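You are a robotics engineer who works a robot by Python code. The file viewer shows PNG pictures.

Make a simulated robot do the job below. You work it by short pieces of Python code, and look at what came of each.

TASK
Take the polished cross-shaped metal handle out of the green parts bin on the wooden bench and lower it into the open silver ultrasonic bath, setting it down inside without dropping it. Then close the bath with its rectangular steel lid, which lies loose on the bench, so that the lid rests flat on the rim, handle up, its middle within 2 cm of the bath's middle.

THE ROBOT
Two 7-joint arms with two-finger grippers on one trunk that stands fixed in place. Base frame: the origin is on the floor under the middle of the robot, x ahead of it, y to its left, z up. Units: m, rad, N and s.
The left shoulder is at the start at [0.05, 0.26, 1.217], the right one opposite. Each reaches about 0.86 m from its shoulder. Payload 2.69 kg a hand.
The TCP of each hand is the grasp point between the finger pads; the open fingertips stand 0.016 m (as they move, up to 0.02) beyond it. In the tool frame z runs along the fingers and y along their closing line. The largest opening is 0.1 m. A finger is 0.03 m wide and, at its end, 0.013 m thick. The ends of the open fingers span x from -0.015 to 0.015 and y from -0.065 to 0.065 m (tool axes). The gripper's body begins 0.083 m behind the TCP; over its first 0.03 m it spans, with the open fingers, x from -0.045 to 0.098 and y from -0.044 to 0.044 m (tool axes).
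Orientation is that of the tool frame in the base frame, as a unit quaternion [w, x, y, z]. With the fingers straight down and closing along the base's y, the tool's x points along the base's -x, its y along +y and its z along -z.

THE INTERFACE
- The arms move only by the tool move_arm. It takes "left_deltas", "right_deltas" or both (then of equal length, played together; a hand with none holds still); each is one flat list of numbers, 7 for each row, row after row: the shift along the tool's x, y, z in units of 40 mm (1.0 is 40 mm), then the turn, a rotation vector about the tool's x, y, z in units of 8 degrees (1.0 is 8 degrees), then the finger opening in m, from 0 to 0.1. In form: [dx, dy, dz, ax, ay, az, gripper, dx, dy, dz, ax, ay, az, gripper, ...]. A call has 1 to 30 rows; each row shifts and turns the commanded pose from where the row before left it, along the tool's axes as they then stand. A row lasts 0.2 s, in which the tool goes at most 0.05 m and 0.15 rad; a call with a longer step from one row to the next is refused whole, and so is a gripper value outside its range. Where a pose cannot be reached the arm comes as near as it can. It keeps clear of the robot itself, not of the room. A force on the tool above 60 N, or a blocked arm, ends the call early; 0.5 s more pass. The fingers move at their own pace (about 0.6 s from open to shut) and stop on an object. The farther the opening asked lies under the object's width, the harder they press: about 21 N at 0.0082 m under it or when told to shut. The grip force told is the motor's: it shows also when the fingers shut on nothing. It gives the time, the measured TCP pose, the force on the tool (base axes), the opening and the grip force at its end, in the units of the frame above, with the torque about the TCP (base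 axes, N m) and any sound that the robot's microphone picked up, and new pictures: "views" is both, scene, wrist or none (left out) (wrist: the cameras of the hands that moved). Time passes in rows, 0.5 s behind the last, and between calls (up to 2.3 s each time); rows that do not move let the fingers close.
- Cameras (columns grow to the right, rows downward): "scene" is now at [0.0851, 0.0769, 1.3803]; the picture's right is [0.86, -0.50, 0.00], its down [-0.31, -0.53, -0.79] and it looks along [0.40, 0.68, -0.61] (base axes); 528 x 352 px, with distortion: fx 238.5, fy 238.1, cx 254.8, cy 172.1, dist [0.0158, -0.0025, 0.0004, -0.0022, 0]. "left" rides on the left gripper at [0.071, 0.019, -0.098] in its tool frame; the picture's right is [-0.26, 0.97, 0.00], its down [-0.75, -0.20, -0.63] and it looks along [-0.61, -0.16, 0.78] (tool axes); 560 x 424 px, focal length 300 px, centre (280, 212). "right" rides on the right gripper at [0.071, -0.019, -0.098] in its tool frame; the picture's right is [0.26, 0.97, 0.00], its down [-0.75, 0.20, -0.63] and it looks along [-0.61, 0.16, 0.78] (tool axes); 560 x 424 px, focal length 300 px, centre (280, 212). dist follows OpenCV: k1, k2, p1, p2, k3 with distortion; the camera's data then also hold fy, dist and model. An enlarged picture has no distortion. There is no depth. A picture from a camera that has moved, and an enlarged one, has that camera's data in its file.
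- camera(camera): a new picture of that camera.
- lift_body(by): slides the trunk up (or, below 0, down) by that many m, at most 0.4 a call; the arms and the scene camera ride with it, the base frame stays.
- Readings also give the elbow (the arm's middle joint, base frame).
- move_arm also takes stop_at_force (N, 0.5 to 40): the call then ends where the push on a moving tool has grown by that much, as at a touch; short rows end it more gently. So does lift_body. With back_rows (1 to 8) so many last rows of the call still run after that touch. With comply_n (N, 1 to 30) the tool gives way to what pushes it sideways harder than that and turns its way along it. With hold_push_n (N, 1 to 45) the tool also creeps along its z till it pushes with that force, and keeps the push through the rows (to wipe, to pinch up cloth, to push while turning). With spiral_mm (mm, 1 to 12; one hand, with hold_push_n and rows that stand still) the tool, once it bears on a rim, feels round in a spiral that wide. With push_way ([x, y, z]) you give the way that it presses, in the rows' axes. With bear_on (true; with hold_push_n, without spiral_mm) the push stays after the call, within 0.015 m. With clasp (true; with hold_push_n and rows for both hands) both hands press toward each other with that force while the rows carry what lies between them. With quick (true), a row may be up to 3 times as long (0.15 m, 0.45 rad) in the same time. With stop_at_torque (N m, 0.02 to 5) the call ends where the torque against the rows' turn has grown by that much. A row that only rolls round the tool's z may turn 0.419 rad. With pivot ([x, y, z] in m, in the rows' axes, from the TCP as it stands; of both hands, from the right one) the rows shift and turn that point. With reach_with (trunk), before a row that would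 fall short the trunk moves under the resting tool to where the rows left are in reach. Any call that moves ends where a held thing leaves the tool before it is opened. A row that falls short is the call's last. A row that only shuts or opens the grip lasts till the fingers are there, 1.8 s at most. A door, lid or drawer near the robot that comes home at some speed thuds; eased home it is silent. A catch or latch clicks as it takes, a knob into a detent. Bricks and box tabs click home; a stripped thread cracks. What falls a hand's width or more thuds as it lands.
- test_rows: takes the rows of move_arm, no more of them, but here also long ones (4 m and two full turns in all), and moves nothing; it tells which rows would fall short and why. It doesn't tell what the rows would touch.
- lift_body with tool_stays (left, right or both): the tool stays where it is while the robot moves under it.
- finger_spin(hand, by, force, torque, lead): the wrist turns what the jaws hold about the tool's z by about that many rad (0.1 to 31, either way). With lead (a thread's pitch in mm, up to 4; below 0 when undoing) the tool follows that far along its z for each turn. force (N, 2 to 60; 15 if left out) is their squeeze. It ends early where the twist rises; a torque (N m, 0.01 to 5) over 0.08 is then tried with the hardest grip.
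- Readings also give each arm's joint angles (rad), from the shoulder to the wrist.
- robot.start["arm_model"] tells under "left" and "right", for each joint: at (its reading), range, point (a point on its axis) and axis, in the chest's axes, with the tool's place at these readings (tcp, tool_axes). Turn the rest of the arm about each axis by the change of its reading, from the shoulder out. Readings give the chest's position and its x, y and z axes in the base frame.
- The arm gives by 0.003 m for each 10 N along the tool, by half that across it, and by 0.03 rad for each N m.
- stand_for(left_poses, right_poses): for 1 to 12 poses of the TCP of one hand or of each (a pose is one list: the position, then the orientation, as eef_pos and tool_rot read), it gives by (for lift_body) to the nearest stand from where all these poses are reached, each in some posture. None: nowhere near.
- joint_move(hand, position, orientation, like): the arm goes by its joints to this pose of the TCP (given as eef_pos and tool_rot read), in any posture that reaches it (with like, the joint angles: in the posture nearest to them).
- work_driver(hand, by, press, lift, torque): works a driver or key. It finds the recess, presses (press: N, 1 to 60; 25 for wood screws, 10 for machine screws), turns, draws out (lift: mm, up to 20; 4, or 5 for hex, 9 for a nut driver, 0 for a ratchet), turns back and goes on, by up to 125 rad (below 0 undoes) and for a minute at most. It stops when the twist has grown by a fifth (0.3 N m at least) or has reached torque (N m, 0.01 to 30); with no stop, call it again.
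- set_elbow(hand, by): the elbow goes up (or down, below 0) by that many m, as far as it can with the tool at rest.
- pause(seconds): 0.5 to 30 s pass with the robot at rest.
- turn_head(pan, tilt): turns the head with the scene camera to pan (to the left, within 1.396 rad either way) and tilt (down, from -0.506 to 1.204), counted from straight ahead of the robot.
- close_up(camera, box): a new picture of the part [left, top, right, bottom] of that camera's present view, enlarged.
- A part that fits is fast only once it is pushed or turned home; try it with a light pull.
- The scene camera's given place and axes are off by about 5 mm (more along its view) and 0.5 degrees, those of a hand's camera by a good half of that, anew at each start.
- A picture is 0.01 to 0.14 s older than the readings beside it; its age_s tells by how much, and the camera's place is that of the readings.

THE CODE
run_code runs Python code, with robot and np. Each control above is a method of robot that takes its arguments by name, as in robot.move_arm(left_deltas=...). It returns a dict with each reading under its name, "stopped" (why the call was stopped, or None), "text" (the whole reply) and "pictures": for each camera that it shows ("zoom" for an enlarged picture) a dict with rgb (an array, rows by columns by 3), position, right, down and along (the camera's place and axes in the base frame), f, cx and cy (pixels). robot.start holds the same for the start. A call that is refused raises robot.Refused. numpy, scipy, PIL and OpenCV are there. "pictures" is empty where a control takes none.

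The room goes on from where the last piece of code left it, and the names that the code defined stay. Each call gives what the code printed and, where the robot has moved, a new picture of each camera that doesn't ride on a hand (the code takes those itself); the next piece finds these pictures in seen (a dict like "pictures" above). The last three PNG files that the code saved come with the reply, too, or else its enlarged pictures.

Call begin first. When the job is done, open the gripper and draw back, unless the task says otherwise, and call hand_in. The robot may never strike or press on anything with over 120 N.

Request:
begin()

```text
The code runs in /workdir/runs/start0.
clock: 0.0
left_eef_pos: [0.3453, 0.5157, 1.3674]
left_tool_rot: [0.0, 0.001, 1.0, 0.001]
left_contact_force: [-0.6, -0.5, 0.4]
left_moment: [-0.02, 0.02, 0.03]
left_finger_gap: 0.1003
left_finger_force: 0.0
left_joint angles: [2.239, -0.136, 1.274, 1.368, 0.93, 2.011, 1.656]
left_elbow: [0.3038, 0.2352, 1.4264]
right_eef_pos: [0.3758, 0.0136, 1.339]
right_tool_rot: [0.0, 0.0, 1.0, 0.0]
right_contact_force: [1.2, 0.4, 0.6]
right_moment: [0.0, -0.02, 0.0]
right_finger_gap: 0.1
right_finger_force: 0.2
right_joint angles: [2.142, 0.086, -1.264, 1.33, -1.051, 2.002, -1.691]
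right_elbow: [0.3252, -0.2711, 1.3984]
trunk travel left (down, up): [-0.275, 0.048]
chest position: [-0.0003, -0.0008, 1.2162]
chest axes: [[1.0, 0.0, 0.0], [0.0, 1.0, 0.0], [0.0, 0.0, 1.0]]
head pan, tilt: [1.042, 0.661]
at 0 s; pictures: scene
```

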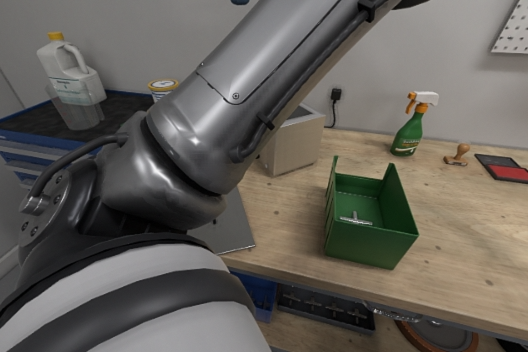

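```python
import json
from PIL import Image
print({k:v for k,v in robot.start.items() if k not in ('pictures','text')})
def save(p,name):
    Image.fromarray(np.asarray(p['rgb']).astype('uint8')).save(name)
for c in ['left','right']:
    r=robot.camera(camera=c)
    p=r['pictures'][c]
    print(c,{k:v for k,v in p.items() if k!='rgb'})
    save(p,c+'.png')
print(r['text'])
```

```text
{'stopped': None, 'clock': 0.0, 'left_eef_pos': [0.3453, 0.5157, 1.3674], 'left_tool_rot': [0.0, 0.001, 1.0, 0.001], 'left_contact_force': [-0.6, -0.5, 0.4], 'left_moment': [-0.02, 0.02, 0.03], 'left_finger_gap': 0.1003, 'left_finger_force': 0.0, 'left_joint angles': [2.239, -0.136, 1.274, 1.368, 0.93, 2.011, 1.656], 'left_elbow': [0.3038, 0.2352, 1.4264], 'right_eef_pos': [0.3758, 0.0136, 1.339], 'right_tool_rot': [0.0, 0.0, 1.0, 0.0], 'right_contact_force': [1.2, 0.4, 0.6], 'right_moment': [0.0, -0.02, 0.0], 'right_finger_gap': 0.1, 'right_finger_force': 0.2, 'right_joint angles': [2.142, 0.086, -1.264, 1.33, -1.051, 2.002, -1.691], 'right_elbow': [0.3252, -0.2711, 1.3984], 'trunk travel left (down, up)': [-0.275, 0.048], 'chest position': [-0.0003, -0.0008, 1.2162], 'chest axes': [[1.0, 0.0, 0.0], [0.0, 1.0, 0.0], [0.0, 0.0, 1.0]], 'head pan, tilt': [1.042, 0.661], 'arm_model': {'left': {'at': [2.23996, -0.13579, 1.27461, 1.36904, 0.93096, 2.00992, 1.65597], 'range': [[-1.15192, 2.96706], [-0.40143, 2.56563], [-2.56563, 2.56563], [0.03491, 2.51327], [-2.86234, 2.86234], [-2.00713, 2.00713], [-3.00197, 3.00197]], 'point': [[0.05, 0.1914, 0.0], [0.05, 0.26, 0.0], [0.1269, 0.2466, 0.0608], [0.3049, 0.2343, 0.209], [0.3284, 0.3201, 0.2634], [0.3454, 0.5162, 0.3562], [0.3454, 0.5163, 0.3012]], 'axis': [[0.0, -1.0, 0.0], [-0.6203, 0.0, 0.7844], [-0.7772, 0.1354, -0.6146], [-0.6243, -0.2892, 0.7257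], [-0.0779, -0.9012, -0.4262], [-0.9963, 0.0861, 0.0], [-0.0001, -0.0012, 1.0]], 'slides': [False, False, False, False, False, False, False], 'tcp': [0.3454, 0.5165, 0.1512], 'tool_axes': [[-1.0, 0.0011, -0.0001], [0.0011, 1.0, 0.0012], [0.0001, 0.0012, -1.0]]}, 'right': {'at': [2.14169, 0.08552, -1.26362, 1.32924, -1.05034, 2.00242, -1.69053], 'range': [[-1.15192, 2.96706], [-0.40143, 2.56563], [-2.56563, 2.56563], [0.03491, 2.51327], [-2.86234, 2.86234], [-2.00713, 2.00713], [-3.00197, 3.00197]], 'point': [[0.05, -0.1914, 0.0], [0.05, -0.26, 0.0], [0.133, -0.2685, 0.0533], [0.3248, -0.2692, 0.1836], [0.3526, -0.1831, 0.2355], [0.3762, 0.0131, 0.3266], [0.3762, 0.0132, 0.2716]], 'axis': [[0.0, -1.0, 0.0], [0.5403, 0.0, -0.8415], [0.8384, -0.0854, 0.5383], [-0.5368, -0.3012, 0.7881], [0.1085, 0.9017, 0.4185], [-0.9929, 0.1193, 0.0004], [-0.0003, 0.0002, -1.0]], 'slides': [False, False, False, False, False, False, False], 'tcp': [0.3762, 0.0132, 0.1216], 'tool_axes': [[-1.0, -0.0002, 0.0003], [-0.0002, 1.0, 0.0002], [-0.0003, 0.0002, -1.0]]}}}
left {'position': array([0.2737, 0.5349, 1.467 ]), 'right': array([ 2.597e-01,  9.657e-01, -4.000e-04]), 'down': array([ 0.7492, -0.2011,  0.631 ]), 'along': array([ 0.6094, -0.1641, -0.7758]), 'f': 299.8, 'cx': 280.0, 'cy': 212.0, 'age_s': 0.047}
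right {'position': array([ 0.3055, -0.0047,  1.4367]), 'right': array([-2.577e-01,  9.662e-01, -1.000e-04]), 'down': array([0.7506, 0.2002, 0.6297]), 'along': array([ 0.6085,  0.1622, -0.7768]), 'f': 299.8, 'cx': 280.0, 'cy': 212.0, 'age_s': 0.026}
taken
at 0 s; pictures: left.png, right.png
```

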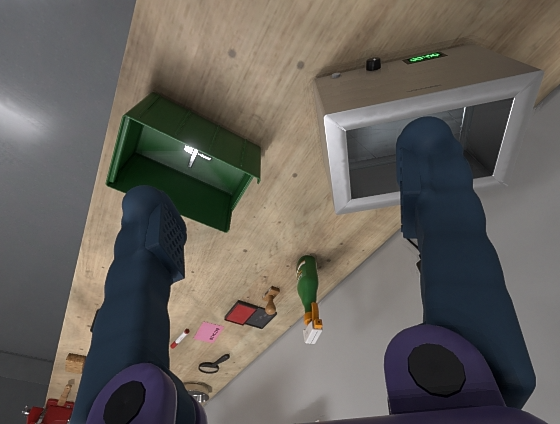

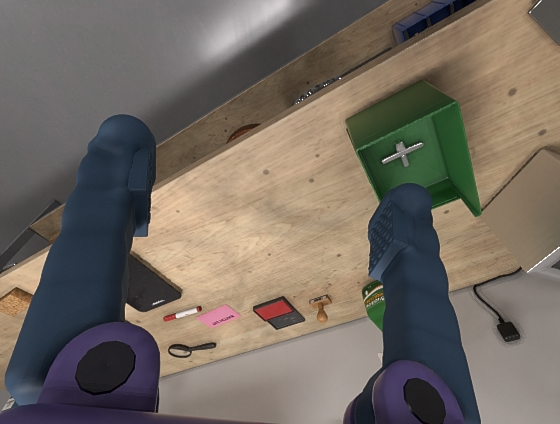

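```python
import cv2
from scipy.spatial.transform import Rotation as Rot
np.set_printoptions(precision=4,suppress=True)
def ray(p,u,v):
    f=p['f']; fy=p.get('fy',f)
    x=(u-p['cx'])/f; y=(v-p['cy'])/fy
    if p.get('dist') is not None and np.any(np.array(p['dist'])!=0):
        K=np.array([[f,0,p['cx']],[0,fy,p['cy']],[0,0,1.]])
        x,y=cv2.undistortPoints(np.array([[[u,v]]],float),K,np.array(p['dist'],float))[0,0]
    d=np.array(p['along'])+x*np.array(p['right'])+y*np.array(p['down'])
    return np.array(p['position'],float),d/np.linalg.norm(d)
def atz(p,u,v,z):
    o,d=ray(p,u,v); return o+d*(z-o[2])/d[2]
def tri(*obs):
    A=np.zeros((3,3));b=np.zeros(3);R=[]
    for p,u,v in obs:
        o,d=ray(p,u,v);M=np.eye(3)-np.outer(d,d);A+=M;b+=M@o;R.append((o,M))
    X=np.linalg.solve(A,b)
    return X,[round(float(np.linalg.norm(M@(X-o))),4) for o,M in R]
def proj(p,X):
    X=np.array(X,float)-np.array(p['position'])
    c=np.array([X@np.array(p['right']),X@np.array(p['down']),X@np.array(p['along'])])
    f=p['f']; fy=p.get('fy',f)
    if p.get('dist') is not None:
        K=np.array([[f,0,p['cx']],[0,fy,p['cy']],[0,0,1.]])
        return cv2.projectPoints(c.reshape(1,1,3),np.zeros(3),np.zeros(3),K,np.array(p['dist'],float))[0][0,0]
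    return np.array([p['cx']+f*c[0]/c[2],p['cy']+fy*c[1]/c[2]])
def zoom(cam,box,name=None):
    r=robot.close_up(camera=cam,box=list(box)); p=r['pictures']['zoom']
    if name: save(p,name)
    return p
L0=robot.camera(camera='left')['pictures']['left']
R0=robot.camera(camera='right')['pictures']['right']
S0=robot.camera(camera='scene')['pictures']['scene']
print({k:v for k,v in S0.items() if k!='rgb'})
zs=zoom('scene',[300,130,450,280],'zs.png')
zl=zoom('left',[95,80,275,240],'zl.png')
zr=zoom('right',[330,70,500,230],'zr.png')
for z in (zs,zl,zr): print(z['rgb'].shape,{k:v for k,v in z.items() if k!='rgb'})
```

```text
{'position': array([0.0851, 0.0769, 1.3803]), 'right': array([ 0.8632, -0.5049,  0.    ]), 'down': array([-0.3102, -0.5303, -0.789 ]), 'along': array([ 0.3984,  0.6811, -0.6143]), 'f': 238.5, 'cx': 254.8, 'cy': 172.1, 'fy': 238.1, 'dist': array([ 0.0158, -0.0025,  0.0004, -0.0022,  0.    ]), 'model': 'radial', 'age_s': 0.039}
(354, 528, 3) {'position': array([0.0851, 0.0769, 1.3803]), 'right': array([ 0.8632, -0.5049,  0.    ]), 'down': array([-0.3102, -0.5303, -0.789 ]), 'along': array([ 0.3984,  0.6811, -0.6143]), 'f': 563.4, 'cx': -19.1, 'cy': 99.5, 'age_s': 0.039}
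(424, 560, 3) {'position': array([0.2737, 0.5349, 1.467 ]), 'right': array([ 0.2597,  0.9657, -0.0004]), 'down': array([ 0.7492, -0.2011,  0.631 ]), 'along': array([ 0.6094, -0.1641, -0.7758]), 'f': 794.5, 'cx': 531.8, 'cy': 349.8, 'age_s': 0.047}
(424, 560, 3) {'position': array([ 0.3055, -0.0047,  1.4367]), 'right': array([-0.2577,  0.9662, -0.0001]), 'down': array([0.7506, 0.2002, 0.6297]), 'along': array([ 0.6085,  0.1622, -0.7768]), 'f': 794.5, 'cx': -77.8, 'cy': 376.3, 'age_s': 0.026}
at 0 s; pictures: zs.png, zl.png, zr.png
```

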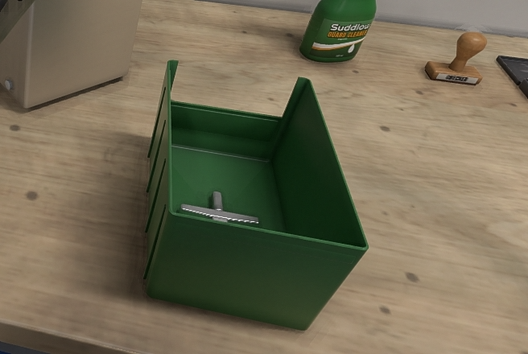

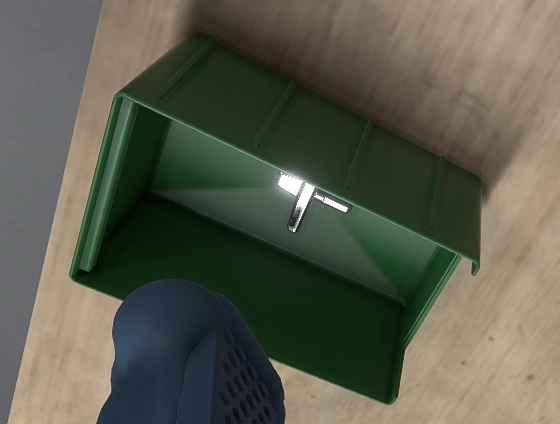

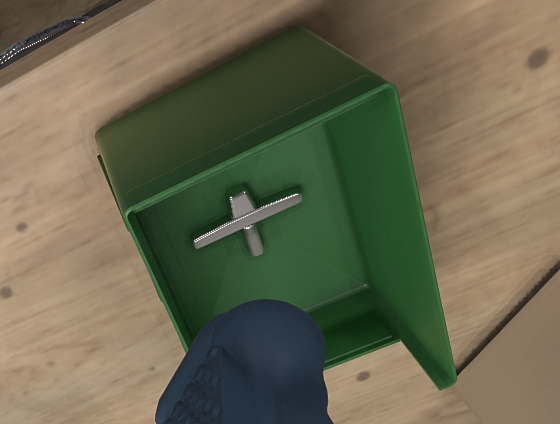

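```python
print('NL',tri((zs,171,212),(zr,394,85),(zl,118,95)))
print('NR',tri((zs,367,248),(zr,127,213),(zl,71,278)))
print('FL',tri((zs,172,61),(zr,450,388),(zl,477,272)))
print('FR',tri((zs,303,78),(zl,396,403)))
print('handle c',tri((zs,219,213),(zr,246,220),(zl,309,190)))
print('handle end R',tri((zs,258,220),(zr,195,243),(zl,293,231)))
print('handle end L',tri((zs,181,206),(zr,301,198)))
print('stem end',tri((zs,217,193),(zr,257,254),(zl,350,209)))
print('bin bottom NL',tri((zs,148,294),(zr,302,28),(zl,197,33)))
print('bin bottom NR',tri((zs,306,329),(zr,97,133)))
zb=zoom('left',[300,30,560,230],'zb.png')
zs2=zoom('scene',[170,80,350,270],'zs2.png')
```

```text
NL (array([0.3779, 0.2643, 1.025 ]), [0.003, 0.0018, 0.0019])
NR (array([0.4802, 0.1619, 1.0255]), [0.0022, 0.0016, 0.0012])
FL (array([0.544 , 0.4256, 1.025 ]), [0.0046, 0.0021, 0.0031])
FR (array([0.6425, 0.3296, 1.0231]), [0.0029, 0.0029])
handle c (array([0.51  , 0.2943, 0.9142]), [0.002, 0.0018, 0.0009])
handle end R (array([0.5381, 0.267 , 0.9147]), [0.0023, 0.0007, 0.0019])
handle end L (array([0.4889, 0.3287, 0.9044]), [0.0014, 0.0014])
stem end (array([0.5343, 0.3174, 0.9116]), [0.0026, 0.0022, 0.0011])
bin bottom NL (array([0.3835, 0.266 , 0.9017]), [0.0026, 0.0021, 0.0013])
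bin bottom NR (array([0.4843, 0.1683, 0.8964]), [0.0016, 0.0016])
at 0 s; pictures: zb.png, zs2.png
```

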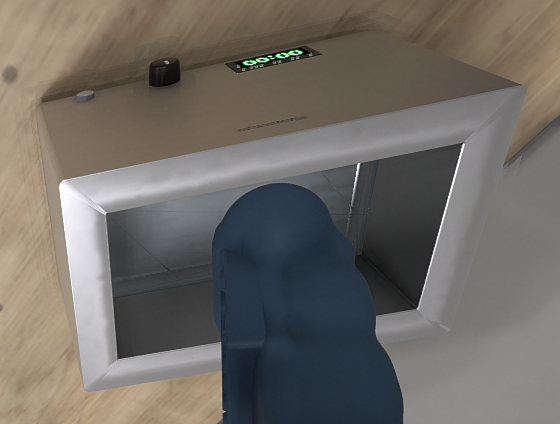

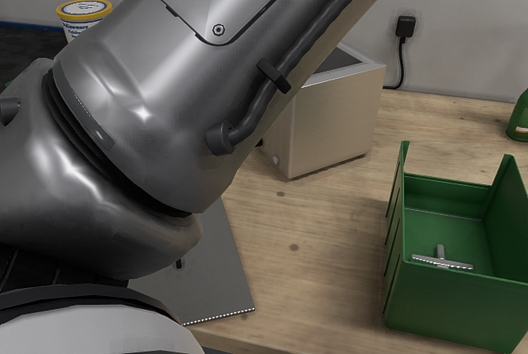

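```python
print('lid corner',atz(zs2,254,309,0.905),atz(zs2,185,324,0.905),atz(zs2,221,195,0.905))
print('bath bottom corner',tri((zs2,290,180),(zb,40,99)))
print('bath top far corner',tri((zs2,385,66),(zb,84,390)))
X,_=tri((zs2,385,66),(zb,84,390)); 
for uv in [(62,180),(526,85),(449,330),(84,390),(107,212),(464,143),(418,308),(118,358)]:
    print(uv,atz(zb,*uv,X[2]))
ST={}
def upd(r):
    for k,v in r.items():
        if k not in('pictures','text'): ST[k]=v
    return r
upd(robot.start)
def q2R(q): return Rot.from_quat([q[1],q[2],q[3],q[0]])
def R2q(R): 
    x,y,z,w=R.as_quat(); return [float(w),float(x),float(y),float(z)]
def pose(h): return np.array(ST[h+'_eef_pos'],float),q2R(ST[h+'_tool_rot'])
def Rdown(yaw_deg,pitch_deg=0,roll_deg=0):
    # yaw 0: tool x along base -x ; pitch: about tool y
    return Rot.from_euler('z',yaw_deg,degrees=True)*Rot.from_quat([0,1,0,0])*Rot.from_euler('y',pitch_deg,degrees=True)*Rot.from_euler('x',roll_deg,degrees=True)
def rows_to(p0,R0,p1,R1,g,step=0.035,rstep=0.11,n=None):
    p1=np.array(p1,float); rv=(R0.inv()*R1).as_rotvec()
    if n is None: n=max(1,int(np.ceil(np.linalg.norm(p1-p0)/step)),int(np.ceil(np.linalg.norm(rv)/rstep)))
    rows=[];R=R0
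    for i in range(n):
        d=R.inv().apply((p1-p0)/n)/0.04
        rows.append([*d,*(rv/n/np.radians(8)),g]); R=R*Rot.from_rotvec(rv/n)
    return rows
def flat(rows): return [float(x) for r in rows for x in r]
G={'left':0.1,'right':0.1}
def brief(r,h):
    print(h,'pos',r[h+'_eef_pos'],'rot',r[h+'_tool_rot'],'F',r[h+'_contact_force'],'M',r[h+'_moment'],'gap',r[h+'_finger_gap'],'gf',r[h+'_finger_force'],'stopped',r['stopped'])
def goto(h,p1,R1=None,g=None,step=0.035,rstep=0.11,hold=0,test=False,**kw):
    p0,R0_=pose(h)
    if R1 is None: R1=R0_
    if g is None: g=G[h]
    rows=rows_to(p0,R0_,p1,R1,g,step,rstep)+[[0,0,0,0,0,0,g]]*hold
    if test:
        r=robot.test_rows(**{h+'_deltas':flat(rows[:30])}); print(r['text']); return r
    G[h]=g
    while rows:
        r=upd(robot.move_arm(**{h+'_deltas':flat(rows[:30])},**kw)); rows=rows[30:]
        if r['stopped']: break
    brief(r,h)
    return r
def cam(c,name=None):
    p=robot.camera(camera=c)['pictures'][c]
    if name: save(p,name)
    return p
```

```text
lid corner [0.253  0.3635 0.905 ] [0.1704 0.3873 0.905 ] [0.316  0.5775 0.905 ]
bath bottom corner (array([0.4349, 0.5549, 0.9033]), [0.0011, 0.0011])
bath top far corner (array([0.6028, 0.5427, 1.0793]), [0.0031, 0.0031])
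(62, 180) [0.4343 0.5532 1.0793]
(526, 85) [0.4481 0.8168 1.0793]
(449, 330) [0.6191 0.8085 1.0793]
(84, 390) [0.6065 0.5416 1.0793]
(107, 212) [0.4626 0.5776 1.0793]
(464, 143) [0.4744 0.7898 1.0793]
(418, 308) [0.5928 0.7833 1.0793]
(118, 358) [0.5819 0.5711 1.0793]
at 0 s; pictures: none, as the robot has not moved
```

```python
goto('left',[0.27,0.64,1.25],Rdown(-106),test=True)
print(robot.stand_for(left_poses=[[0.51,0.295,0.92]+R2q(Rdown(-136)),[0.51,0.295,1.2]+R2q(Rdown(-136)),[0.527,0.66,1.22]+R2q(Rdown(-93)),[0.527,0.66,0.97]+R2q(Rdown(-93)),[0.22,0.5,0.92]+R2q(Rdown(-106))])['text'])
```

```text
every row is in reach
by: None
at 0 s; pictures: scene
```

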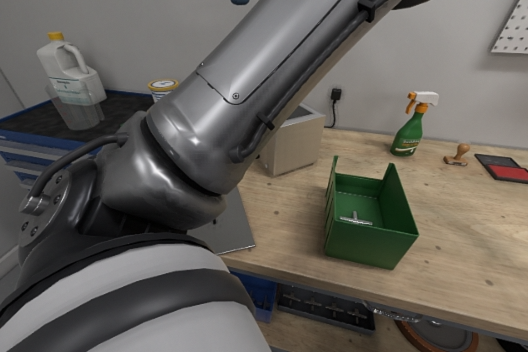

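```python
for nm,p,y in [('bin',[0.51,0.295,0.92],-136),('bin',[0.51,0.295,0.92],44),('bin up',[0.51,0.295,1.2],-136),('bath up',[0.527,0.66,1.22],-93),('bath up',[0.527,0.66,1.14],-93),('bath up',[0.527,0.68,1.12],87),('bath in',[0.527,0.66,0.97],-93),('lid',[0.22,0.5,0.92],-106)]:
    print(nm,p,y,robot.stand_for(left_poses=[p+R2q(Rdown(y))])['text'])
```

```text
bin [0.51, 0.295, 0.92] -136 by: 0.0
bin [0.51, 0.295, 0.92] 44 by: 0.0
bin up [0.51, 0.295, 1.2] -136 by: 0.0
bath up [0.527, 0.66, 1.22] -93 by: None
bath up [0.527, 0.66, 1.14] -93 by: None
bath up [0.527, 0.68, 1.12] 87 by: None
bath in [0.527, 0.66, 0.97] -93 by: None
lid [0.22, 0.5, 0.92] -106 by: 0.0
at 0 s; pictures: scene
```

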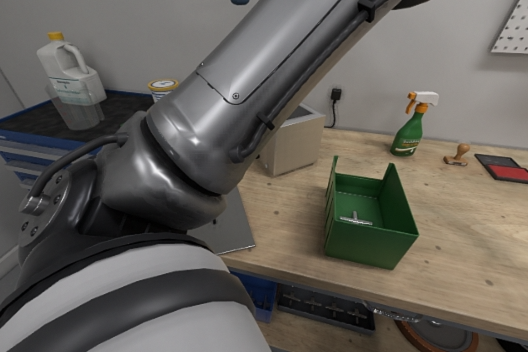

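```python
AM=robot.start['arm_model']
def fk(h,q,chest):
    m=AM[h]; R=Rot.identity(); t=np.zeros(3); pts=[]
    for i in range(7):
        p=np.array(m['point'][i]);a=np.array(m['axis'][i]);a=a/np.linalg.norm(a)
        pts.append(R.apply(p)+t+chest)
        Ri=Rot.from_rotvec(a*(q[i]-m['at'][i])); ti=p-Ri.apply(p)
        t=R.apply(ti)+t; R=R*Ri
    return R.apply(m['tcp'])+t+chest, R*Rot.from_matrix(np.array(m['tool_axes']).T), np.array(pts)
ch=np.array(ST['chest position'])
for e in [0.035,0.2,0.4,0.6,0.8,1.0]:
    q=list(AM['left']['at']);q[3]=e
    p,R,pts=fk('left',q,ch); print(e,np.linalg.norm(pts[5]-pts[1]))
def lean(yaw,az,tilt):
    # fingers lean toward azimuth az by tilt (deg)
    a=np.radians(az); ax=np.array([np.sin(a),-np.cos(a),0])
    return Rot.from_rotvec(ax*np.radians(tilt))*Rdown(yaw)
print(lean(-93,40,15).apply([0,0,1]))
for p in [[0.527,0.62,0.97],[0.527,0.62,1.13],[0.527,0.68,1.10],[0.527,0.68,1.15]]:
  for az,t in [(0,0),(40,5),(40,10),(40,15),(87,10),(87,20),(87,30)]:
    print(p,az,t,robot.stand_for(left_poses=[p+R2q(lean(-93,az,t))])['text'])
```

```text
0.035 0.6505820726098049
0.2 0.6507358090559169
0.4 0.6449911728060571
0.6 0.6328035948724894
0.8 0.6142949442364677
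1.0 0.5896503119841859
[ 0.1983  0.1664 -0.9659]
[0.527, 0.62, 0.97] 0 0 by: 0.0
[0.527, 0.62, 0.97] 40 5 by: 0.0
[0.527, 0.62, 0.97] 40 10 by: 0.0
[0.527, 0.62, 0.97] 40 15 by: 0.0
[0.527, 0.62, 0.97] 87 10 by: 0.0
[0.527, 0.62, 0.97] 87 20 by: 0.0
[0.527, 0.62, 0.97] 87 30 by: 0.0
[0.527, 0.62, 1.13] 0 0 by: 0.0
[0.527, 0.62, 1.13] 40 5 by: 0.0
[0.527, 0.62, 1.13] 40 10 by: 0.0
[0.527, 0.62, 1.13] 40 15 by: 0.0
[0.527, 0.62, 1.13] 87 10 by: 0.0
[0.527, 0.62, 1.13] 87 20 by: 0.0
[0.527, 0.62, 1.13] 87 30 by: 0.0
[0.527, 0.68, 1.1] 0 0 by: None
[0.527, 0.68, 1.1] 40 5 by: None
[0.527, 0.68, 1.1] 40 10 by: 0.0
[0.527, 0.68, 1.1] 40 15 by: 0.0
[0.527, 0.68, 1.1] 87 10 by: 0.0
[0.527, 0.68, 1.1] 87 20 by: 0.0
[0.527, 0.68, 1.1] 87 30 by: 0.0
[0.527, 0.68, 1.15] 0 0 by: None
[0.527, 0.68, 1.15] 40 5 by: None
[0.527, 0.68, 1.15] 40 10 by: 0.0
[0.527, 0.68, 1.15] 40 15 by: 0.0
[0.527, 0.68, 1.15] 87 10 by: None
[0.527, 0.68, 1.15] 87 20 by: 0.0
[0.527, 0.68, 1.15] 87 30 by: 0.0
at 0 s; pictures: scene
```

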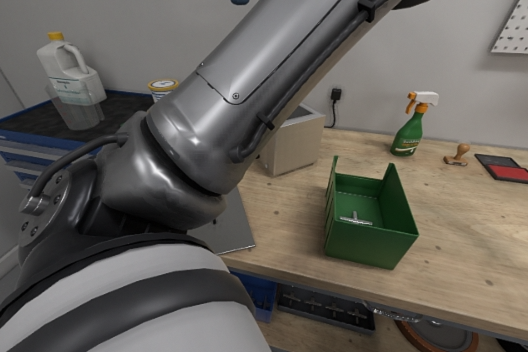

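```python
r=goto('left',[0.27,0.64,1.25],Rdown(-106))
print(r['left_joint angles'],r['left_elbow'],r['chest position'])
L1=cam('left','l1.png')
```

```text
left pos [0.2709, 0.6401, 1.2513] rot [0.002, 0.798, 0.603, 0.0] F [-1.1, -0.3, -1.1] M [-0.05, 0.01, 0.0] gap 0.1003 gf 0.0 stopped None
[2.585, 0.141, 1.752, 1.51, 0.532, 1.412, -0.164] [0.2225, 0.3271, 1.4892] [-0.0002, -0.0008, 1.2165]
at 4 s; pictures: scene, l1.png
```

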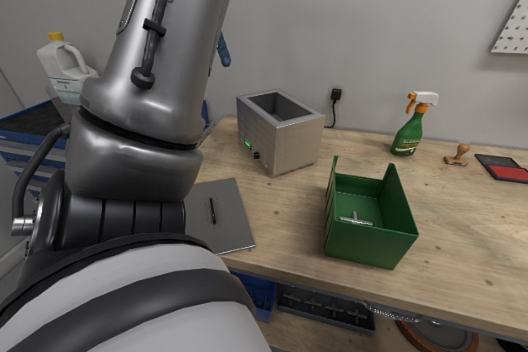

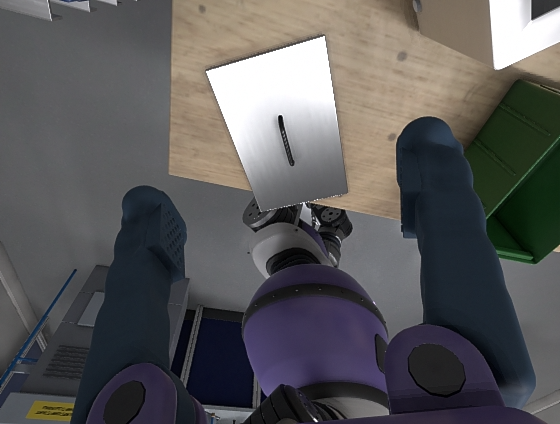

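```python
S1=cam('scene')
z_lid1=zoom('left',[170,25,390,220],'a.png')
z_lidS=zoom('scene',[160,165,280,265],'b.png')
z_bathS=zoom('scene',[220,80,340,185],'c.png')
```

```text
at 4 s; pictures: a.png, b.png, c.png
```

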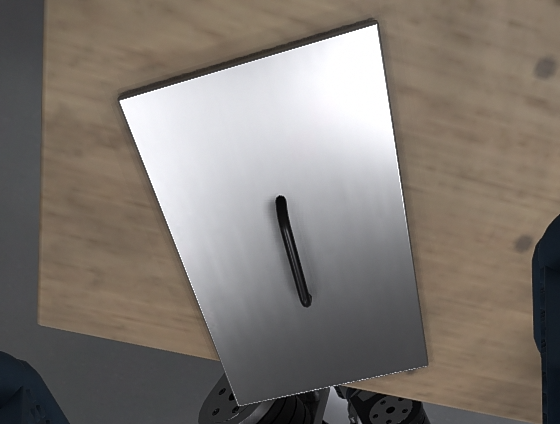

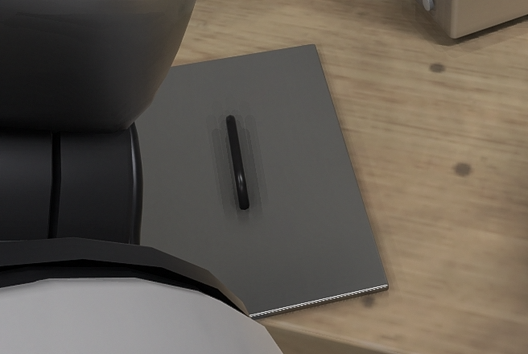

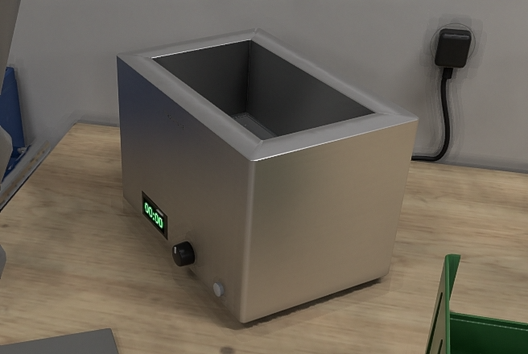

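```python
a=tri((z_lid1,378,24),(z_lidS,315,45));b=tri((z_lid1,428,365),(z_lidS,388,286))
print(a,b)
print('handle',tri((z_lid1,281,200),(z_lidS,231,119)),tri((z_lid1,307,301),(z_lidS,244,205)))
for zz in (0.905,0.91):
    C=np.array([atz(z_lid1,*uv,zz) for uv in [(120,101),(378,24),(428,365),(239,405)]]); print(C,C.mean(0),[np.linalg.norm(C[i]-C[(i+1)%4]) for i in range(4)])
    d=(C[0]-C[3])+(C[1]-C[2]);print(np.degrees(np.arctan2(d[1],d[0])))
print('bath')
for s,l in [((250,160),(62,180)),((117,56),(526,85)),((258,29),(449,330)),((418,119),(84,390)),((263,140),(107,212)),((151,57),(464,143)),((251,40),(418,308)),((377,113),(118,358))]:
    print(tri((z_bathS,*s),(zb,*l)))
print('floor corner',tri((z_bathS,246,113),(zb,362,256)))
```

```text
(array([0.3244, 0.6138, 0.903 ]), [0.0009, 0.0009]) (array([0.2531, 0.3645, 0.9032]), [0.0014, 0.0014])
handle (array([0.2212, 0.554 , 0.9125]), [0.0009, 0.0009]) (array([0.1969, 0.4727, 0.9072]), [0.0015, 0.0015])
[[0.1639 0.66   0.905 ]
 [0.3235 0.6145 0.905 ]
 [0.252  0.3665 0.905 ]
 [0.0925 0.4119 0.905 ]] [0.208  0.5132 0.905 ] [np.float64(0.1659810314270547), np.float64(0.2581119208565376), np.float64(0.1657875801344595), np.float64(0.25817600973762794)]
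73.926828579774
[[0.1655 0.6605 0.91  ]
 [0.3234 0.6155 0.91  ]
 [0.2526 0.3703 0.91  ]
 [0.095  0.4152 0.91  ]] [0.2091 0.5154 0.91  ] [np.float64(0.16411733244404259), np.float64(0.25521374074361897), np.float64(0.16392605329710871), np.float64(0.25527711001005515)]
73.926828579774
bath
(array([0.4329, 0.554 , 1.0779]), [0.0019, 0.0019])
(array([0.4479, 0.8206, 1.0749]), [0.0022, 0.0022])
(array([0.6184, 0.8099, 1.0775]), [0.002, 0.002])
(array([0.604 , 0.5424, 1.0791]), [0.0022, 0.0022])
(array([0.4619, 0.5782, 1.078 ]), [0.0013, 0.0013])
(array([0.4721, 0.7905, 1.0791]), [0.0024, 0.0024])
(array([0.5918, 0.7847, 1.0776]), [0.0021, 0.0021])
(array([0.5816, 0.5717, 1.0778]), [0.0012, 0.0012])
floor corner (array([0.5932, 0.786 , 0.9932]), [0.0037, 0.0037])
at 4 s; pictures: none, as the robot has not moved
```

```python
print('front',atz(z_lid1,39,324,0.898),atz(z_lid1,545,423,0.898),atz(S1,528,335,0.898))
print('back',atz(z_bathS,77,123,0.898),atz(z_bathS,528,175,0.898),atz(S1,520,150,0.898))
goto('left',[0.50,0.66,1.24],lean(-93,75,25),test=True)
```

```text
front [-0.0035  0.5616  0.898 ] [0.3177 0.2452 0.898 ] [ 0.5766 -0.0272  0.898 ]
back [0.49   1.0505 0.898 ] [0.9122 0.6291 0.898 ] [1.3137 0.2313 0.898 ]
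every row is in reach
at 4 s; pictures: scene
```

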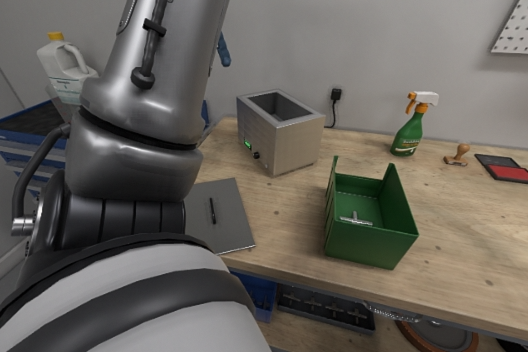

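```python
r=goto('left',[0.50,0.66,1.24],lean(-93,75,25))
print(r['left_joint angles'],r['left_elbow'],r['chest position'])
L2=cam('left','l2.png')
```

```text
left pos [0.5002, 0.6602, 1.236] rot [-0.115, 0.71, 0.671, 0.183] F [-0.8, -0.4, -0.7] M [-0.02, -0.01, -0.01] gap 0.1003 gf 0.1 stopped None
[2.19, 0.059, 1.847, 1.126, 0.789, 1.166, 0.429] [0.322, 0.2993, 1.4013] [-0.0008, 0.0, 1.2174]
at 6 s; pictures: scene, l2.png
```

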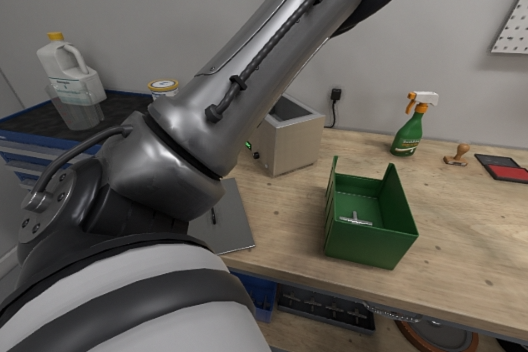

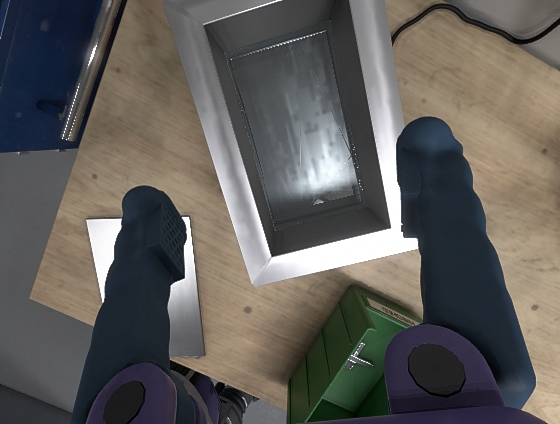

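```python
z_b2=zoom('left',[150,0,450,290],'a.png')
z_b3=zoom('left',[240,160,400,280],'b.png')
for nm,X in [('inner',[0.4619,0.5782,1.078]),('inner',[0.5816,0.5717,1.078]),('inner',[0.4721,0.7905,1.078]),('outer',[0.4329,0.554,1.078])]:
    print(nm,proj(z_b2,X))
for z in [1.0,0.99,0.98,0.97,0.96,0.95]:
    print(z,[proj(z_b2,[x,y,z]).round(0) for x,y in [(0.4619,0.5782),(0.5816,0.5717),(0.5918,0.7847),(0.4721,0.7905)]])
```

```text
inner [241.8371 373.3044]
inner [417.0836 331.8393]
inner [143.2621  37.6491]
outer [213.3975 415.4581]
1.0 [array([246., 338.]), array([385., 304.]), array([329.,  26.]), array([171.,  75.])]
0.99 [array([247., 335.]), array([382., 302.]), array([327.,  31.]), array([174.,  79.])]
0.98 [array([247., 331.]), array([379., 299.]), array([325.,  36.]), array([176.,  82.])]
0.97 [array([247., 328.]), array([376., 297.]), array([323.,  41.]), array([178.,  85.])]
0.96 [array([248., 325.]), array([373., 294.]), array([322.,  45.]), array([181.,  88.])]
0.95 [array([248., 322.]), array([371., 292.]), array([320.,  49.]), array([183.,  91.])]
at 6 s; pictures: a.png, b.png
```

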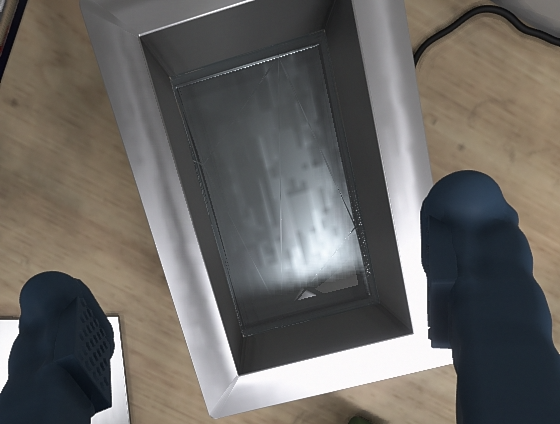

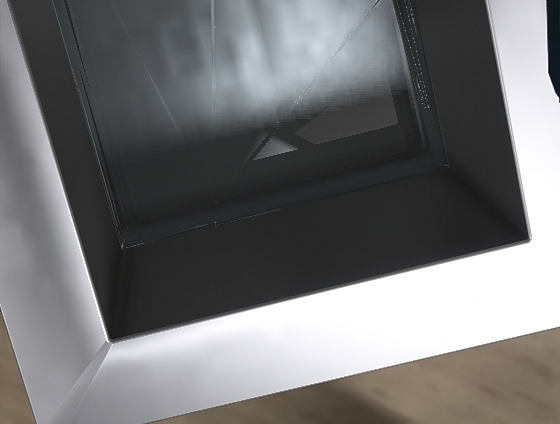

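```python
r=goto('left',[0.515,0.30,1.13],lean(-136,44,20))
print(r['left_joint angles'],r['left_elbow'],r['chest position'])
L3=cam('left','l3.png')
u,v=proj(L3,[0.51,0.295,0.91]);print(u,v)
z_h1=zoom('left',[int(u-60),max(0,int(v-50)),int(u+60),max(0,int(v-50))+100],'a.png')
```

```text
left pos [0.5115, 0.3808, 1.1568] rot [-0.079, 0.875, 0.447, 0.172] F [-0.3, 0.0, -0.5] M [0.0, 0.01, 0.0] gap 0.1003 gf 0.0 stopped None
[2.576, -0.403, 2.557, 1.787, 0.576, 0.763, 0.311] [0.2283, 0.1417, 1.4679] [-0.0009, 0.0001, 1.2173]
347.54882548656076 191.79148421300937
at 8 s; pictures: scene, l3.png, a.png
```

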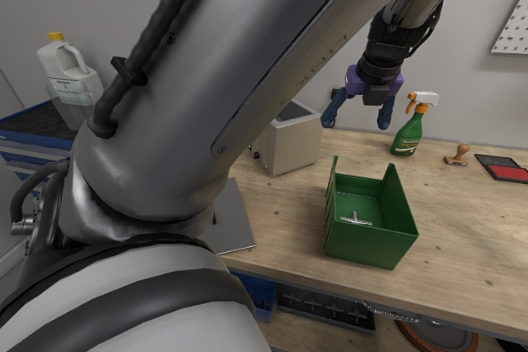

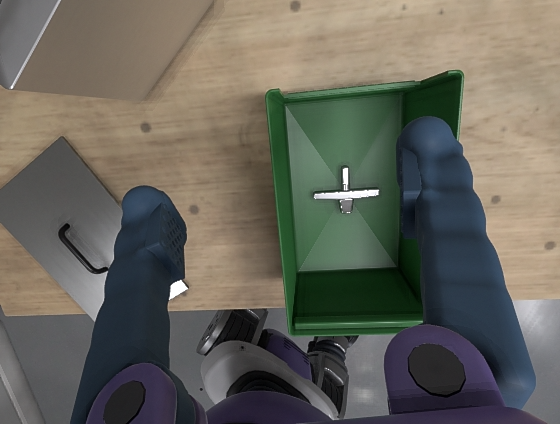

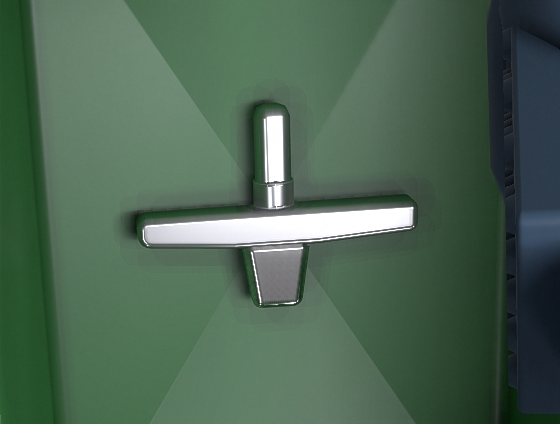

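```python
print(r['text'])
from scipy.optimize import least_squares
def ik(h,p,R,q0,chest=None,w=0.0):
    chest=np.array(ST['chest position']) if chest is None else chest
    rg=np.array(AM[h]['range'])
    q0=np.clip(q0,rg[:,0]+1e-3,rg[:,1]-1e-3)
    def f(q):
        pp,RR,_=fk(h,q,chest)
        return np.r_[(pp-p)*10,(RR*R.inv()).as_rotvec(),w*(q-q0)]
    s=least_squares(f,q0,bounds=(rg[:,0],rg[:,1]),max_nfev=60)
    return s.x,np.linalg.norm(s.fun[:6])
def family(h,p,R,n=25,chest=None):
    chest=np.array(ST['chest position']) if chest is None else chest
    rg=np.array(AM[h]['range']);out=[]
    rs=np.random.RandomState(0)
    for i in range(n):
        q,e=ik(h,np.array(p),R,rs.uniform(rg[:,0],rg[:,1]),chest)
        if e<2e-3:
            out.append((q,fk(h,q,chest)[2][3],np.min(np.minimum(q-rg[:,0],rg[:,1]-q))))
    out.sort(key=lambda t:t[0][0])
    for q,e,m in out: print(q.round(2),e.round(2),round(m,2))
    return out
o=family('left',[0.51,0.295,0.92],Rdown(-136))
```

```text
clock: 8.4
left_eef_pos: [0.5115, 0.3808, 1.1568]
left_tool_rot: [-0.079, 0.875, 0.447, 0.172]
left_contact_force: [-0.3, 0.0, -0.5]
left_moment: [0.0, 0.01, 0.0]
left_finger_gap: 0.1003
left_finger_force: 0.0
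left_joint angles: [2.576, -0.403, 2.557, 1.787, 0.576, 0.763, 0.311]
left_elbow: [0.2283, 0.1417, 1.4679]
left hand out of reach, approached as far as the arm can: row 9 (row 9: the arm would meet the robot's body; short by 0.017 m and 0.035 rad)
right_eef_pos: [0.3757, 0.0137, 1.339]
right_tool_rot: [0.0, 0.0, 1.0, 0.0]
right_contact_force: [0.7, 0.4, -0.1]
right_moment: [0.01, 0.04, 0.02]
right_finger_gap: 0.1
right_finger_force: 0.0
right_joint angles: [2.14, 0.086, -1.264, 1.332, -1.051, 2.002, -1.689]
right_elbow: [0.3252, -0.2711, 1.3984]
left joints allow a turn about the tool's z of: [3.316, 0.0]
trunk travel left (down, up): [-0.275, 0.048]
chest position: [-0.0009, 0.0001, 1.2173]
chest axes: [[1.0, 0.0, 0.0], [0.0, 1.0, -0.0001], [0.0, 0.0001, 1.0]]
head pan, tilt: [1.042, 0.661]
[-1.09  2.57  0.52  1.65 -1.1   0.84  1.43] [0.31 0.43 1.33] 0.0
[ 0.67  0.54 -0.47  1.65  0.79 -2.01 -1.88] [0.24 0.42 1.  ] 0.0
[ 0.67  0.54 -0.48  1.65 -2.35  2.    1.26] [0.24 0.42 1.  ] 0.01
[ 0.88  0.75 -0.86  1.65  1.09 -1.78 -1.71] [0.25 0.47 1.07] 0.23
[ 0.94  0.79 -0.96  1.65  1.15 -1.73 -1.68] [0.25 0.48 1.08] 0.28
[ 0.98  0.81 -1.02  1.65 -1.96  1.7   1.47] [0.26 0.49 1.09] 0.31
[ 1.    0.81 -1.04  1.65  1.2  -1.68 -1.67] [0.26 0.49 1.1 ] 0.32
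[ 1.05  0.83 -1.12  1.65 -1.91  1.64  1.49] [0.26 0.49 1.11] 0.36
[ 1.35  0.88 -1.54  1.65 -1.72  1.44  1.54] [0.27 0.5  1.17] 0.56
at 8 s; pictures: none, as the robot has not moved
```

```python
def ik3(h,p,R,q0,q3,chest=None):
    chest=np.array(ST['chest position']) if chest is None else chest
    def full(x): return np.r_[x[:2],q3,x[2:]]
    def f(x):
        pp,RR,_=fk(h,full(x),chest)
        return np.r_[(pp-p)*10,(RR*R.inv()).as_rotvec()]
    s=least_squares(f,np.delete(np.array(q0,float),2),max_nfev=60)
    q=full(s.x);rg=np.array(AM[h]['range'])
    return q,np.linalg.norm(s.fun),np.min(np.minimum(q-rg[:,0],rg[:,1]-q)),fk(h,q,chest)[2][3]
qn=[1.35,0.88,-1.54,1.65,-1.72,1.44,1.54]
for nm,p,R in [('bin',[0.51,0.295,0.92],Rdown(-136)),('binup',[0.51,0.295,1.13],Rdown(-136)),('bathup',[0.52,0.63,1.13],lean(-93,87,5)),('bathin',[0.52,0.63,0.99],lean(-93,87,5)),('lid',[0.208,0.513,0.93],lean(-106,74,20)),('lidup',[0.208,0.513,1.13],lean(-106,74,20)),('lidput',[0.526,0.681,1.11],lean(-93,87,20)),('swivel',[0.47,0.62,1.25],lean(-110,45,20))]:
    print(nm)
    for q3 in [-1.5,-1.9,-2.3]:
        q,e,m,el=ik3('left',np.array(p),R,qn,q3);print('  ',q.round(2),round(e,3),round(m,2),el.round(2))
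```

```text
bin
   [ 1.32  0.88 -1.5   1.65 -1.74  1.46  1.54] 0.0 0.55 [0.27 0.5  1.16]
   [ 1.61  0.86 -1.9   1.65 -1.57  1.27  1.55] 0.0 0.67 [0.28 0.5  1.22]
   [ 1.88  0.75 -2.3   1.65 -1.36  1.05  1.53] 0.0 0.27 [0.29 0.47 1.28]
binup
   [ 1.77  0.87 -1.5   1.62 -1.43  1.79  1.54] 0.0 0.22 [0.27 0.5  1.26]
   [ 2.05  0.84 -1.9   1.62 -1.25  1.6   1.5 ] 0.0 0.41 [0.26 0.49 1.32]
   [ 2.32  0.73 -2.3   1.62 -1.04  1.4   1.41] 0.0 0.27 [0.25 0.47 1.38]
bathup
   [ 1.78  1.09 -1.5   0.93 -1.73  1.81  1.34] 0.0 0.2 [0.22 0.54 1.25]
   [ 1.99  1.07 -1.9   0.93 -1.53  1.7   1.34] 0.0 0.3 [0.21 0.54 1.28]
   [ 2.19  1.02 -2.3   0.93 -1.3   1.59  1.32] 0.0 0.27 [0.21 0.53 1.31]
bathin
   [ 1.48  1.14 -1.5   1.01 -1.68  1.52  1.39] 0.0 0.48 [0.2  0.55 1.2 ]
   [ 1.72  1.13 -1.9   1.01 -1.5   1.42  1.4 ] 0.0 0.59 [0.21 0.55 1.23]
   [ 1.93  1.07 -2.3   1.01 -1.29  1.31  1.38] 0.0 0.27 [0.21 0.54 1.27]
lid
   [ 0.88  2.03 -1.5   2.47 -2.22  1.12  2.01] 0.0 0.04 [-0.05  0.56  1.3 ]
   [ 1.44  2.07 -1.9   2.47 -2.25  1.33  1.84] 0.0 0.04 [-0.09  0.56  1.23]
   [ 2.15  2.32 -2.3   2.47 -2.38  1.69  1.51] 0.0 0.04 [-0.12  0.51  1.09]
lidup
   [ 2.12  2.01 -1.5   2.46 -1.66  2.15  1.6 ] 0.0 -0.15 [-0.06  0.57  1.15]
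   [ 2.67  2.04 -1.9   2.46 -1.76  2.4   1.56] 0.0 -0.39 [-0.01  0.56  1.1 ]
   [ 3.34  2.27 -2.3   2.46 -2.2   2.81  1.22] 0.0 -0.8 [0.1  0.52 1.02]
lidput
   [ 1.71  1.1  -1.5   0.96 -1.98  1.69  1.32] 0.0 0.32 [0.21 0.55 1.24]
   [ 1.93  1.09 -1.9   0.96 -1.77  1.59  1.35] 0.0 0.42 [0.21 0.54 1.27]
   [ 2.13  1.03 -2.3   0.96 -1.55  1.47  1.36] 0.0 0.27 [0.21 0.54 1.3 ]
swivel
   [ 2.06  1.28 -1.5   1.34 -1.83  1.89  1.18] 0.0 0.12 [0.15 0.57 1.27]
   [ 2.36  1.27 -1.9   1.34 -1.71  1.8   1.2 ] 0.0 0.21 [0.14 0.57 1.3 ]
   [ 2.64  1.22 -2.3   1.34 -1.58  1.69  1.2 ] 0.0 0.27 [0.12 0.56 1.32]
at 8 s; pictures: none, as the robot has not moved
```

```python
r=goto('left',[0.52,0.50,1.27],lean(-120,45,20))
print(r['text'])
```

```text
left pos [0.5193, 0.5031, 1.2713] rot [-0.044, 0.855, 0.489, 0.166] F [0.2, 0.2, -1.1] M [-0.03, 0.01, 0.02] gap 0.1003 gf 0.1 stopped None
clock: 9.9
left_eef_pos: [0.5193, 0.5031, 1.2713]
left_tool_rot: [-0.044, 0.855, 0.489, 0.166]
left_contact_force: [0.2, 0.2, -1.1]
left_moment: [-0.03, 0.01, 0.02]
left_finger_gap: 0.1003
left_finger_force: 0.1
left_joint angles: [2.557, -0.134, 2.276, 1.388, 0.531, 1.11, 0.227]
left_elbow: [0.2404, 0.2293, 1.4835]
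right_eef_pos: [0.3758, 0.0135, 1.3391]
right_tool_rot: [0.0, 0.0, 1.0, 0.0]
right_contact_force: [0.2, 0.2, 0.3]
right_moment: [-0.01, 0.02, -0.01]
right_finger_gap: 0.1
right_finger_force: 0.0
right_joint angles: [2.142, 0.086, -1.264, 1.328, -1.051, 2.004, -1.691]
right_elbow: [0.3252, -0.2711, 1.3984]
left joints allow a turn about the tool's z of: [3.491, -3.142]
trunk travel left (down, up): [-0.275, 0.048]
chest position: [0.0015, 0.0003, 1.2165]
chest axes: [[1.0, 0.0, 0.0], [0.0, 1.0, 0.0001], [0.0, -0.0001, 1.0]]
head pan, tilt: [1.042, 0.661]
at 10 s; pictures: scene
```

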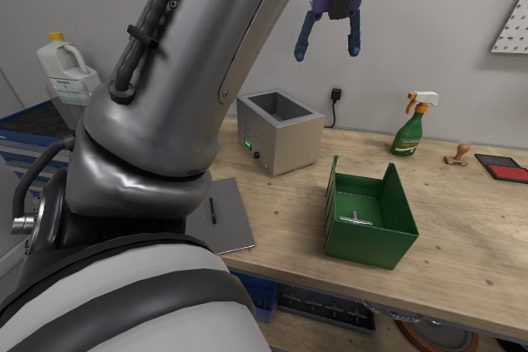

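```python
qc=np.array(ST['left_joint angles']);ch=np.array(ST['chest position'])
for p,R in [([0.60,0.60,1.27],lean(-120,35,30)),([0.64,0.62,1.28],lean(-120,35,35))]:
    qa,e=ik('left',np.array(p),R,qc,w=0.003)
    qb,e2,m,el=ik3('left',np.array(p),R,qn,-1.6)
    print(qa.round(2),e,qb.round(2),e2,m)
    for t in np.linspace(0,1,9):
        pp,RR,pts=fk('left',qa+(qb-qa)*t,ch);print('  ',pp.round(3),pts[3].round(3),pts[5].round(3))
```

```text
[2.38 0.13 2.25 1.   0.62 1.02 0.21] 4.853724282377135e-05 [ 2.05  0.99 -1.6   1.   -1.85  1.58  0.99] 7.519404919563482e-14 0.4230512554707073
   [0.6  0.6  1.27] [0.286 0.318 1.442] [0.516 0.541 1.448]
   [0.377 0.78  1.331] [0.283 0.356 1.432] [0.409 0.647 1.483]
   [0.147 0.803 1.468] [0.276 0.389 1.422] [0.3   0.686 1.54 ]
   [0.024 0.682 1.637] [0.269 0.417 1.411] [0.226 0.667 1.606]
   [0.069 0.499 1.761] [0.262 0.44  1.397] [0.21  0.611 1.664]
   [0.252 0.361 1.775] [0.256 0.461 1.381] [0.257 0.547 1.689]
   [0.468 0.339 1.662] [0.25  0.482 1.36 ] [0.347 0.505 1.665]
   [0.603 0.438 1.466] [0.242 0.503 1.335] [0.447 0.502 1.582]
   [0.6  0.6  1.27] [0.228 0.525 1.307] [0.516 0.541 1.448]
[2.29 0.22 2.28 0.77 0.58 1.01 0.29] 1.4547205612501722e-05 [ 2.02  0.87 -1.6   0.77 -1.88  1.45  0.89] 7.8016046403187e-11 0.554109734816941
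   [0.64 0.62 1.28] [0.3   0.346 1.416] [0.544 0.553 1.448]
   [0.439 0.797 1.349] [0.294 0.376 1.409] [0.458 0.642 1.482]
   [0.238 0.828 1.502] [0.286 0.401 1.402] [0.374 0.678 1.536]
   [0.138 0.719 1.677] [0.279 0.421 1.395] [0.319 0.667 1.597]
   [0.188 0.544 1.791] [0.274 0.437 1.386] [0.309 0.623 1.645]
   [0.356 0.405 1.784] [0.27  0.451 1.374] [0.345 0.57  1.663]
   [0.546 0.375 1.653] [0.268 0.466 1.359] [0.414 0.531 1.636]
   [0.656 0.463 1.456] [0.264 0.482 1.339] [0.491 0.523 1.562]
   [0.64 0.62 1.28] [0.256 0.5   1.315] [0.544 0.553 1.448]
at 10 s; pictures: none, as the robot has not moved
```

```python
p=np.array([0.55,0.55,1.28]);R=lean(-120,35,25)
qb,e2,m,el=ik3('left',p,R,qn,-1.7);print(qb,e2,m,el)
try:
    r=upd(robot.joint_move(hand='left',position=p.tolist(),orientation=R2q(R),like=qb.tolist()))
    print(r['text'])
except robot.Refused as ex:
    print('refused',ex)
```

```text
[ 2.1815  1.065  -1.7     1.2532 -1.7287  1.7309  1.1533] 5.384606259528226e-15 0.27619594537649217 [0.1982 0.5394 1.316 ]
refused it found no way there; nothing moved
at 10 s; pictures: scene
```

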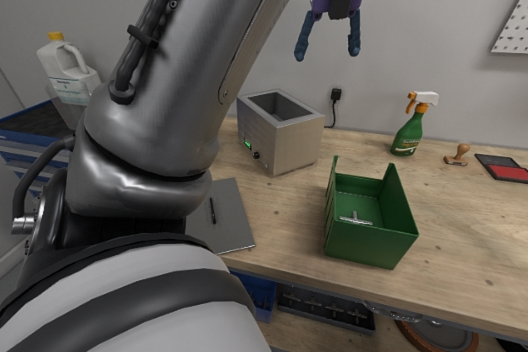

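```python
qc=np.array(ST['left_joint angles']);ch=np.array(ST['chest position'])
W0=fk('left',qc,ch)[2][5]; W1=fk('left',qb,ch)[2][5];print(W0,W1)
way=[];qp=qc.copy();N=8
for t in np.linspace(0,1,N+1)[1:]:
    q=qc+(qb-qc)*t; W=W0+(W1-W0)*t
    def f(x):
        qq=q.copy();qq[[0,1,3]]=x
        return fk('left',qq,ch)[2][5]-W
    s=least_squares(f,qp[[0,1,3]]);q[[0,1,3]]=s.x;qp=q
    pp,RR,pts=fk('left',q,ch);way.append((q.copy(),pp,RR))
    print(q.round(2),'tcp',pp.round(3),'elbow',pts[3].round(3),'wrist',pts[5].round(3))
```

```text
[0.4721 0.4556 1.4633] [0.479  0.5003 1.4658]
[ 2.24 -0.27  1.78  1.37  0.25  1.19  0.34] tcp [0.411 0.601 1.327] elbow [0.307 0.191 1.414] wrist [0.473 0.461 1.464]
[ 1.91 -0.24  1.28  1.36 -0.03  1.27  0.46] tcp [0.321 0.602 1.448] elbow [0.356 0.2   1.33 ] wrist [0.474 0.467 1.464]
[ 1.61 -0.04  0.78  1.34 -0.32  1.34  0.57] tcp [0.298 0.499 1.564] elbow [0.381 0.26  1.243] wrist [0.475 0.472 1.464]
[ 1.41  0.31  0.29  1.32 -0.6   1.42  0.69] tcp [0.372 0.346 1.583] elbow [0.363 0.366 1.186] wrist [0.476 0.478 1.465]
[ 1.4   0.69 -0.21  1.31 -0.88  1.5   0.81] tcp [0.489 0.279 1.477] elbow [0.309 0.467 1.192] wrist [0.476 0.484 1.465]
[ 1.58  0.94 -0.71  1.29 -1.16  1.58  0.92] tcp [0.558 0.333 1.36 ] elbow [0.258 0.518 1.234] wrist [0.477 0.489 1.465]
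[ 1.86  1.05 -1.2   1.27 -1.45  1.65  1.04] tcp [0.573 0.437 1.293] elbow [0.223 0.537 1.276] wrist [0.478 0.495 1.465]
[ 2.18  1.07 -1.7   1.25 -1.73  1.73  1.15] tcp [0.55 0.55 1.28] elbow [0.198 0.539 1.316] wrist [0.479 0.5   1.466]
at 10 s; pictures: none, as the robot has not moved
```

```python
goto('right',[0.41,-0.10,1.32],Rdown(0))
for q,pp,RR in way:
    try:
        r=upd(robot.joint_move(hand='left',position=pp.tolist(),orientation=R2q(RR),like=q.tolist()))
        print(q.round(2),r['left_joint angles'],r['left_eef_pos'],r['stopped'],r['chest position'])
        if r['stopped'] or np.abs(np.array(r['left_joint angles'])-q).max()>0.5: break
    except robot.Refused as ex:
        print('refused',ex);break
```

```text
right pos [0.4113, -0.1011, 1.3197] rot [0.0, -0.001, 1.0, 0.001] F [0.0, 0.5, 0.2] M [0.0, -0.02, 0.0] gap 0.1 gf 0.0 stopped None
[ 2.24 -0.27  1.78  1.37  0.25  1.19  0.34] [2.29, -0.257, 1.855, 1.367, 0.169, 1.18, 0.396] [0.4117, 0.6006, 1.3261] None [0.0017, 0.0005, 1.2166]
[ 1.91 -0.24  1.28  1.36 -0.03  1.27  0.46] [2.496, -0.138, 2.189, 1.349, 2.241, -1.552, -2.138] [0.3202, 0.6018, 1.4473] None [0.0015, 0.0005, 1.2166]
at 17 s; pictures: scene
```

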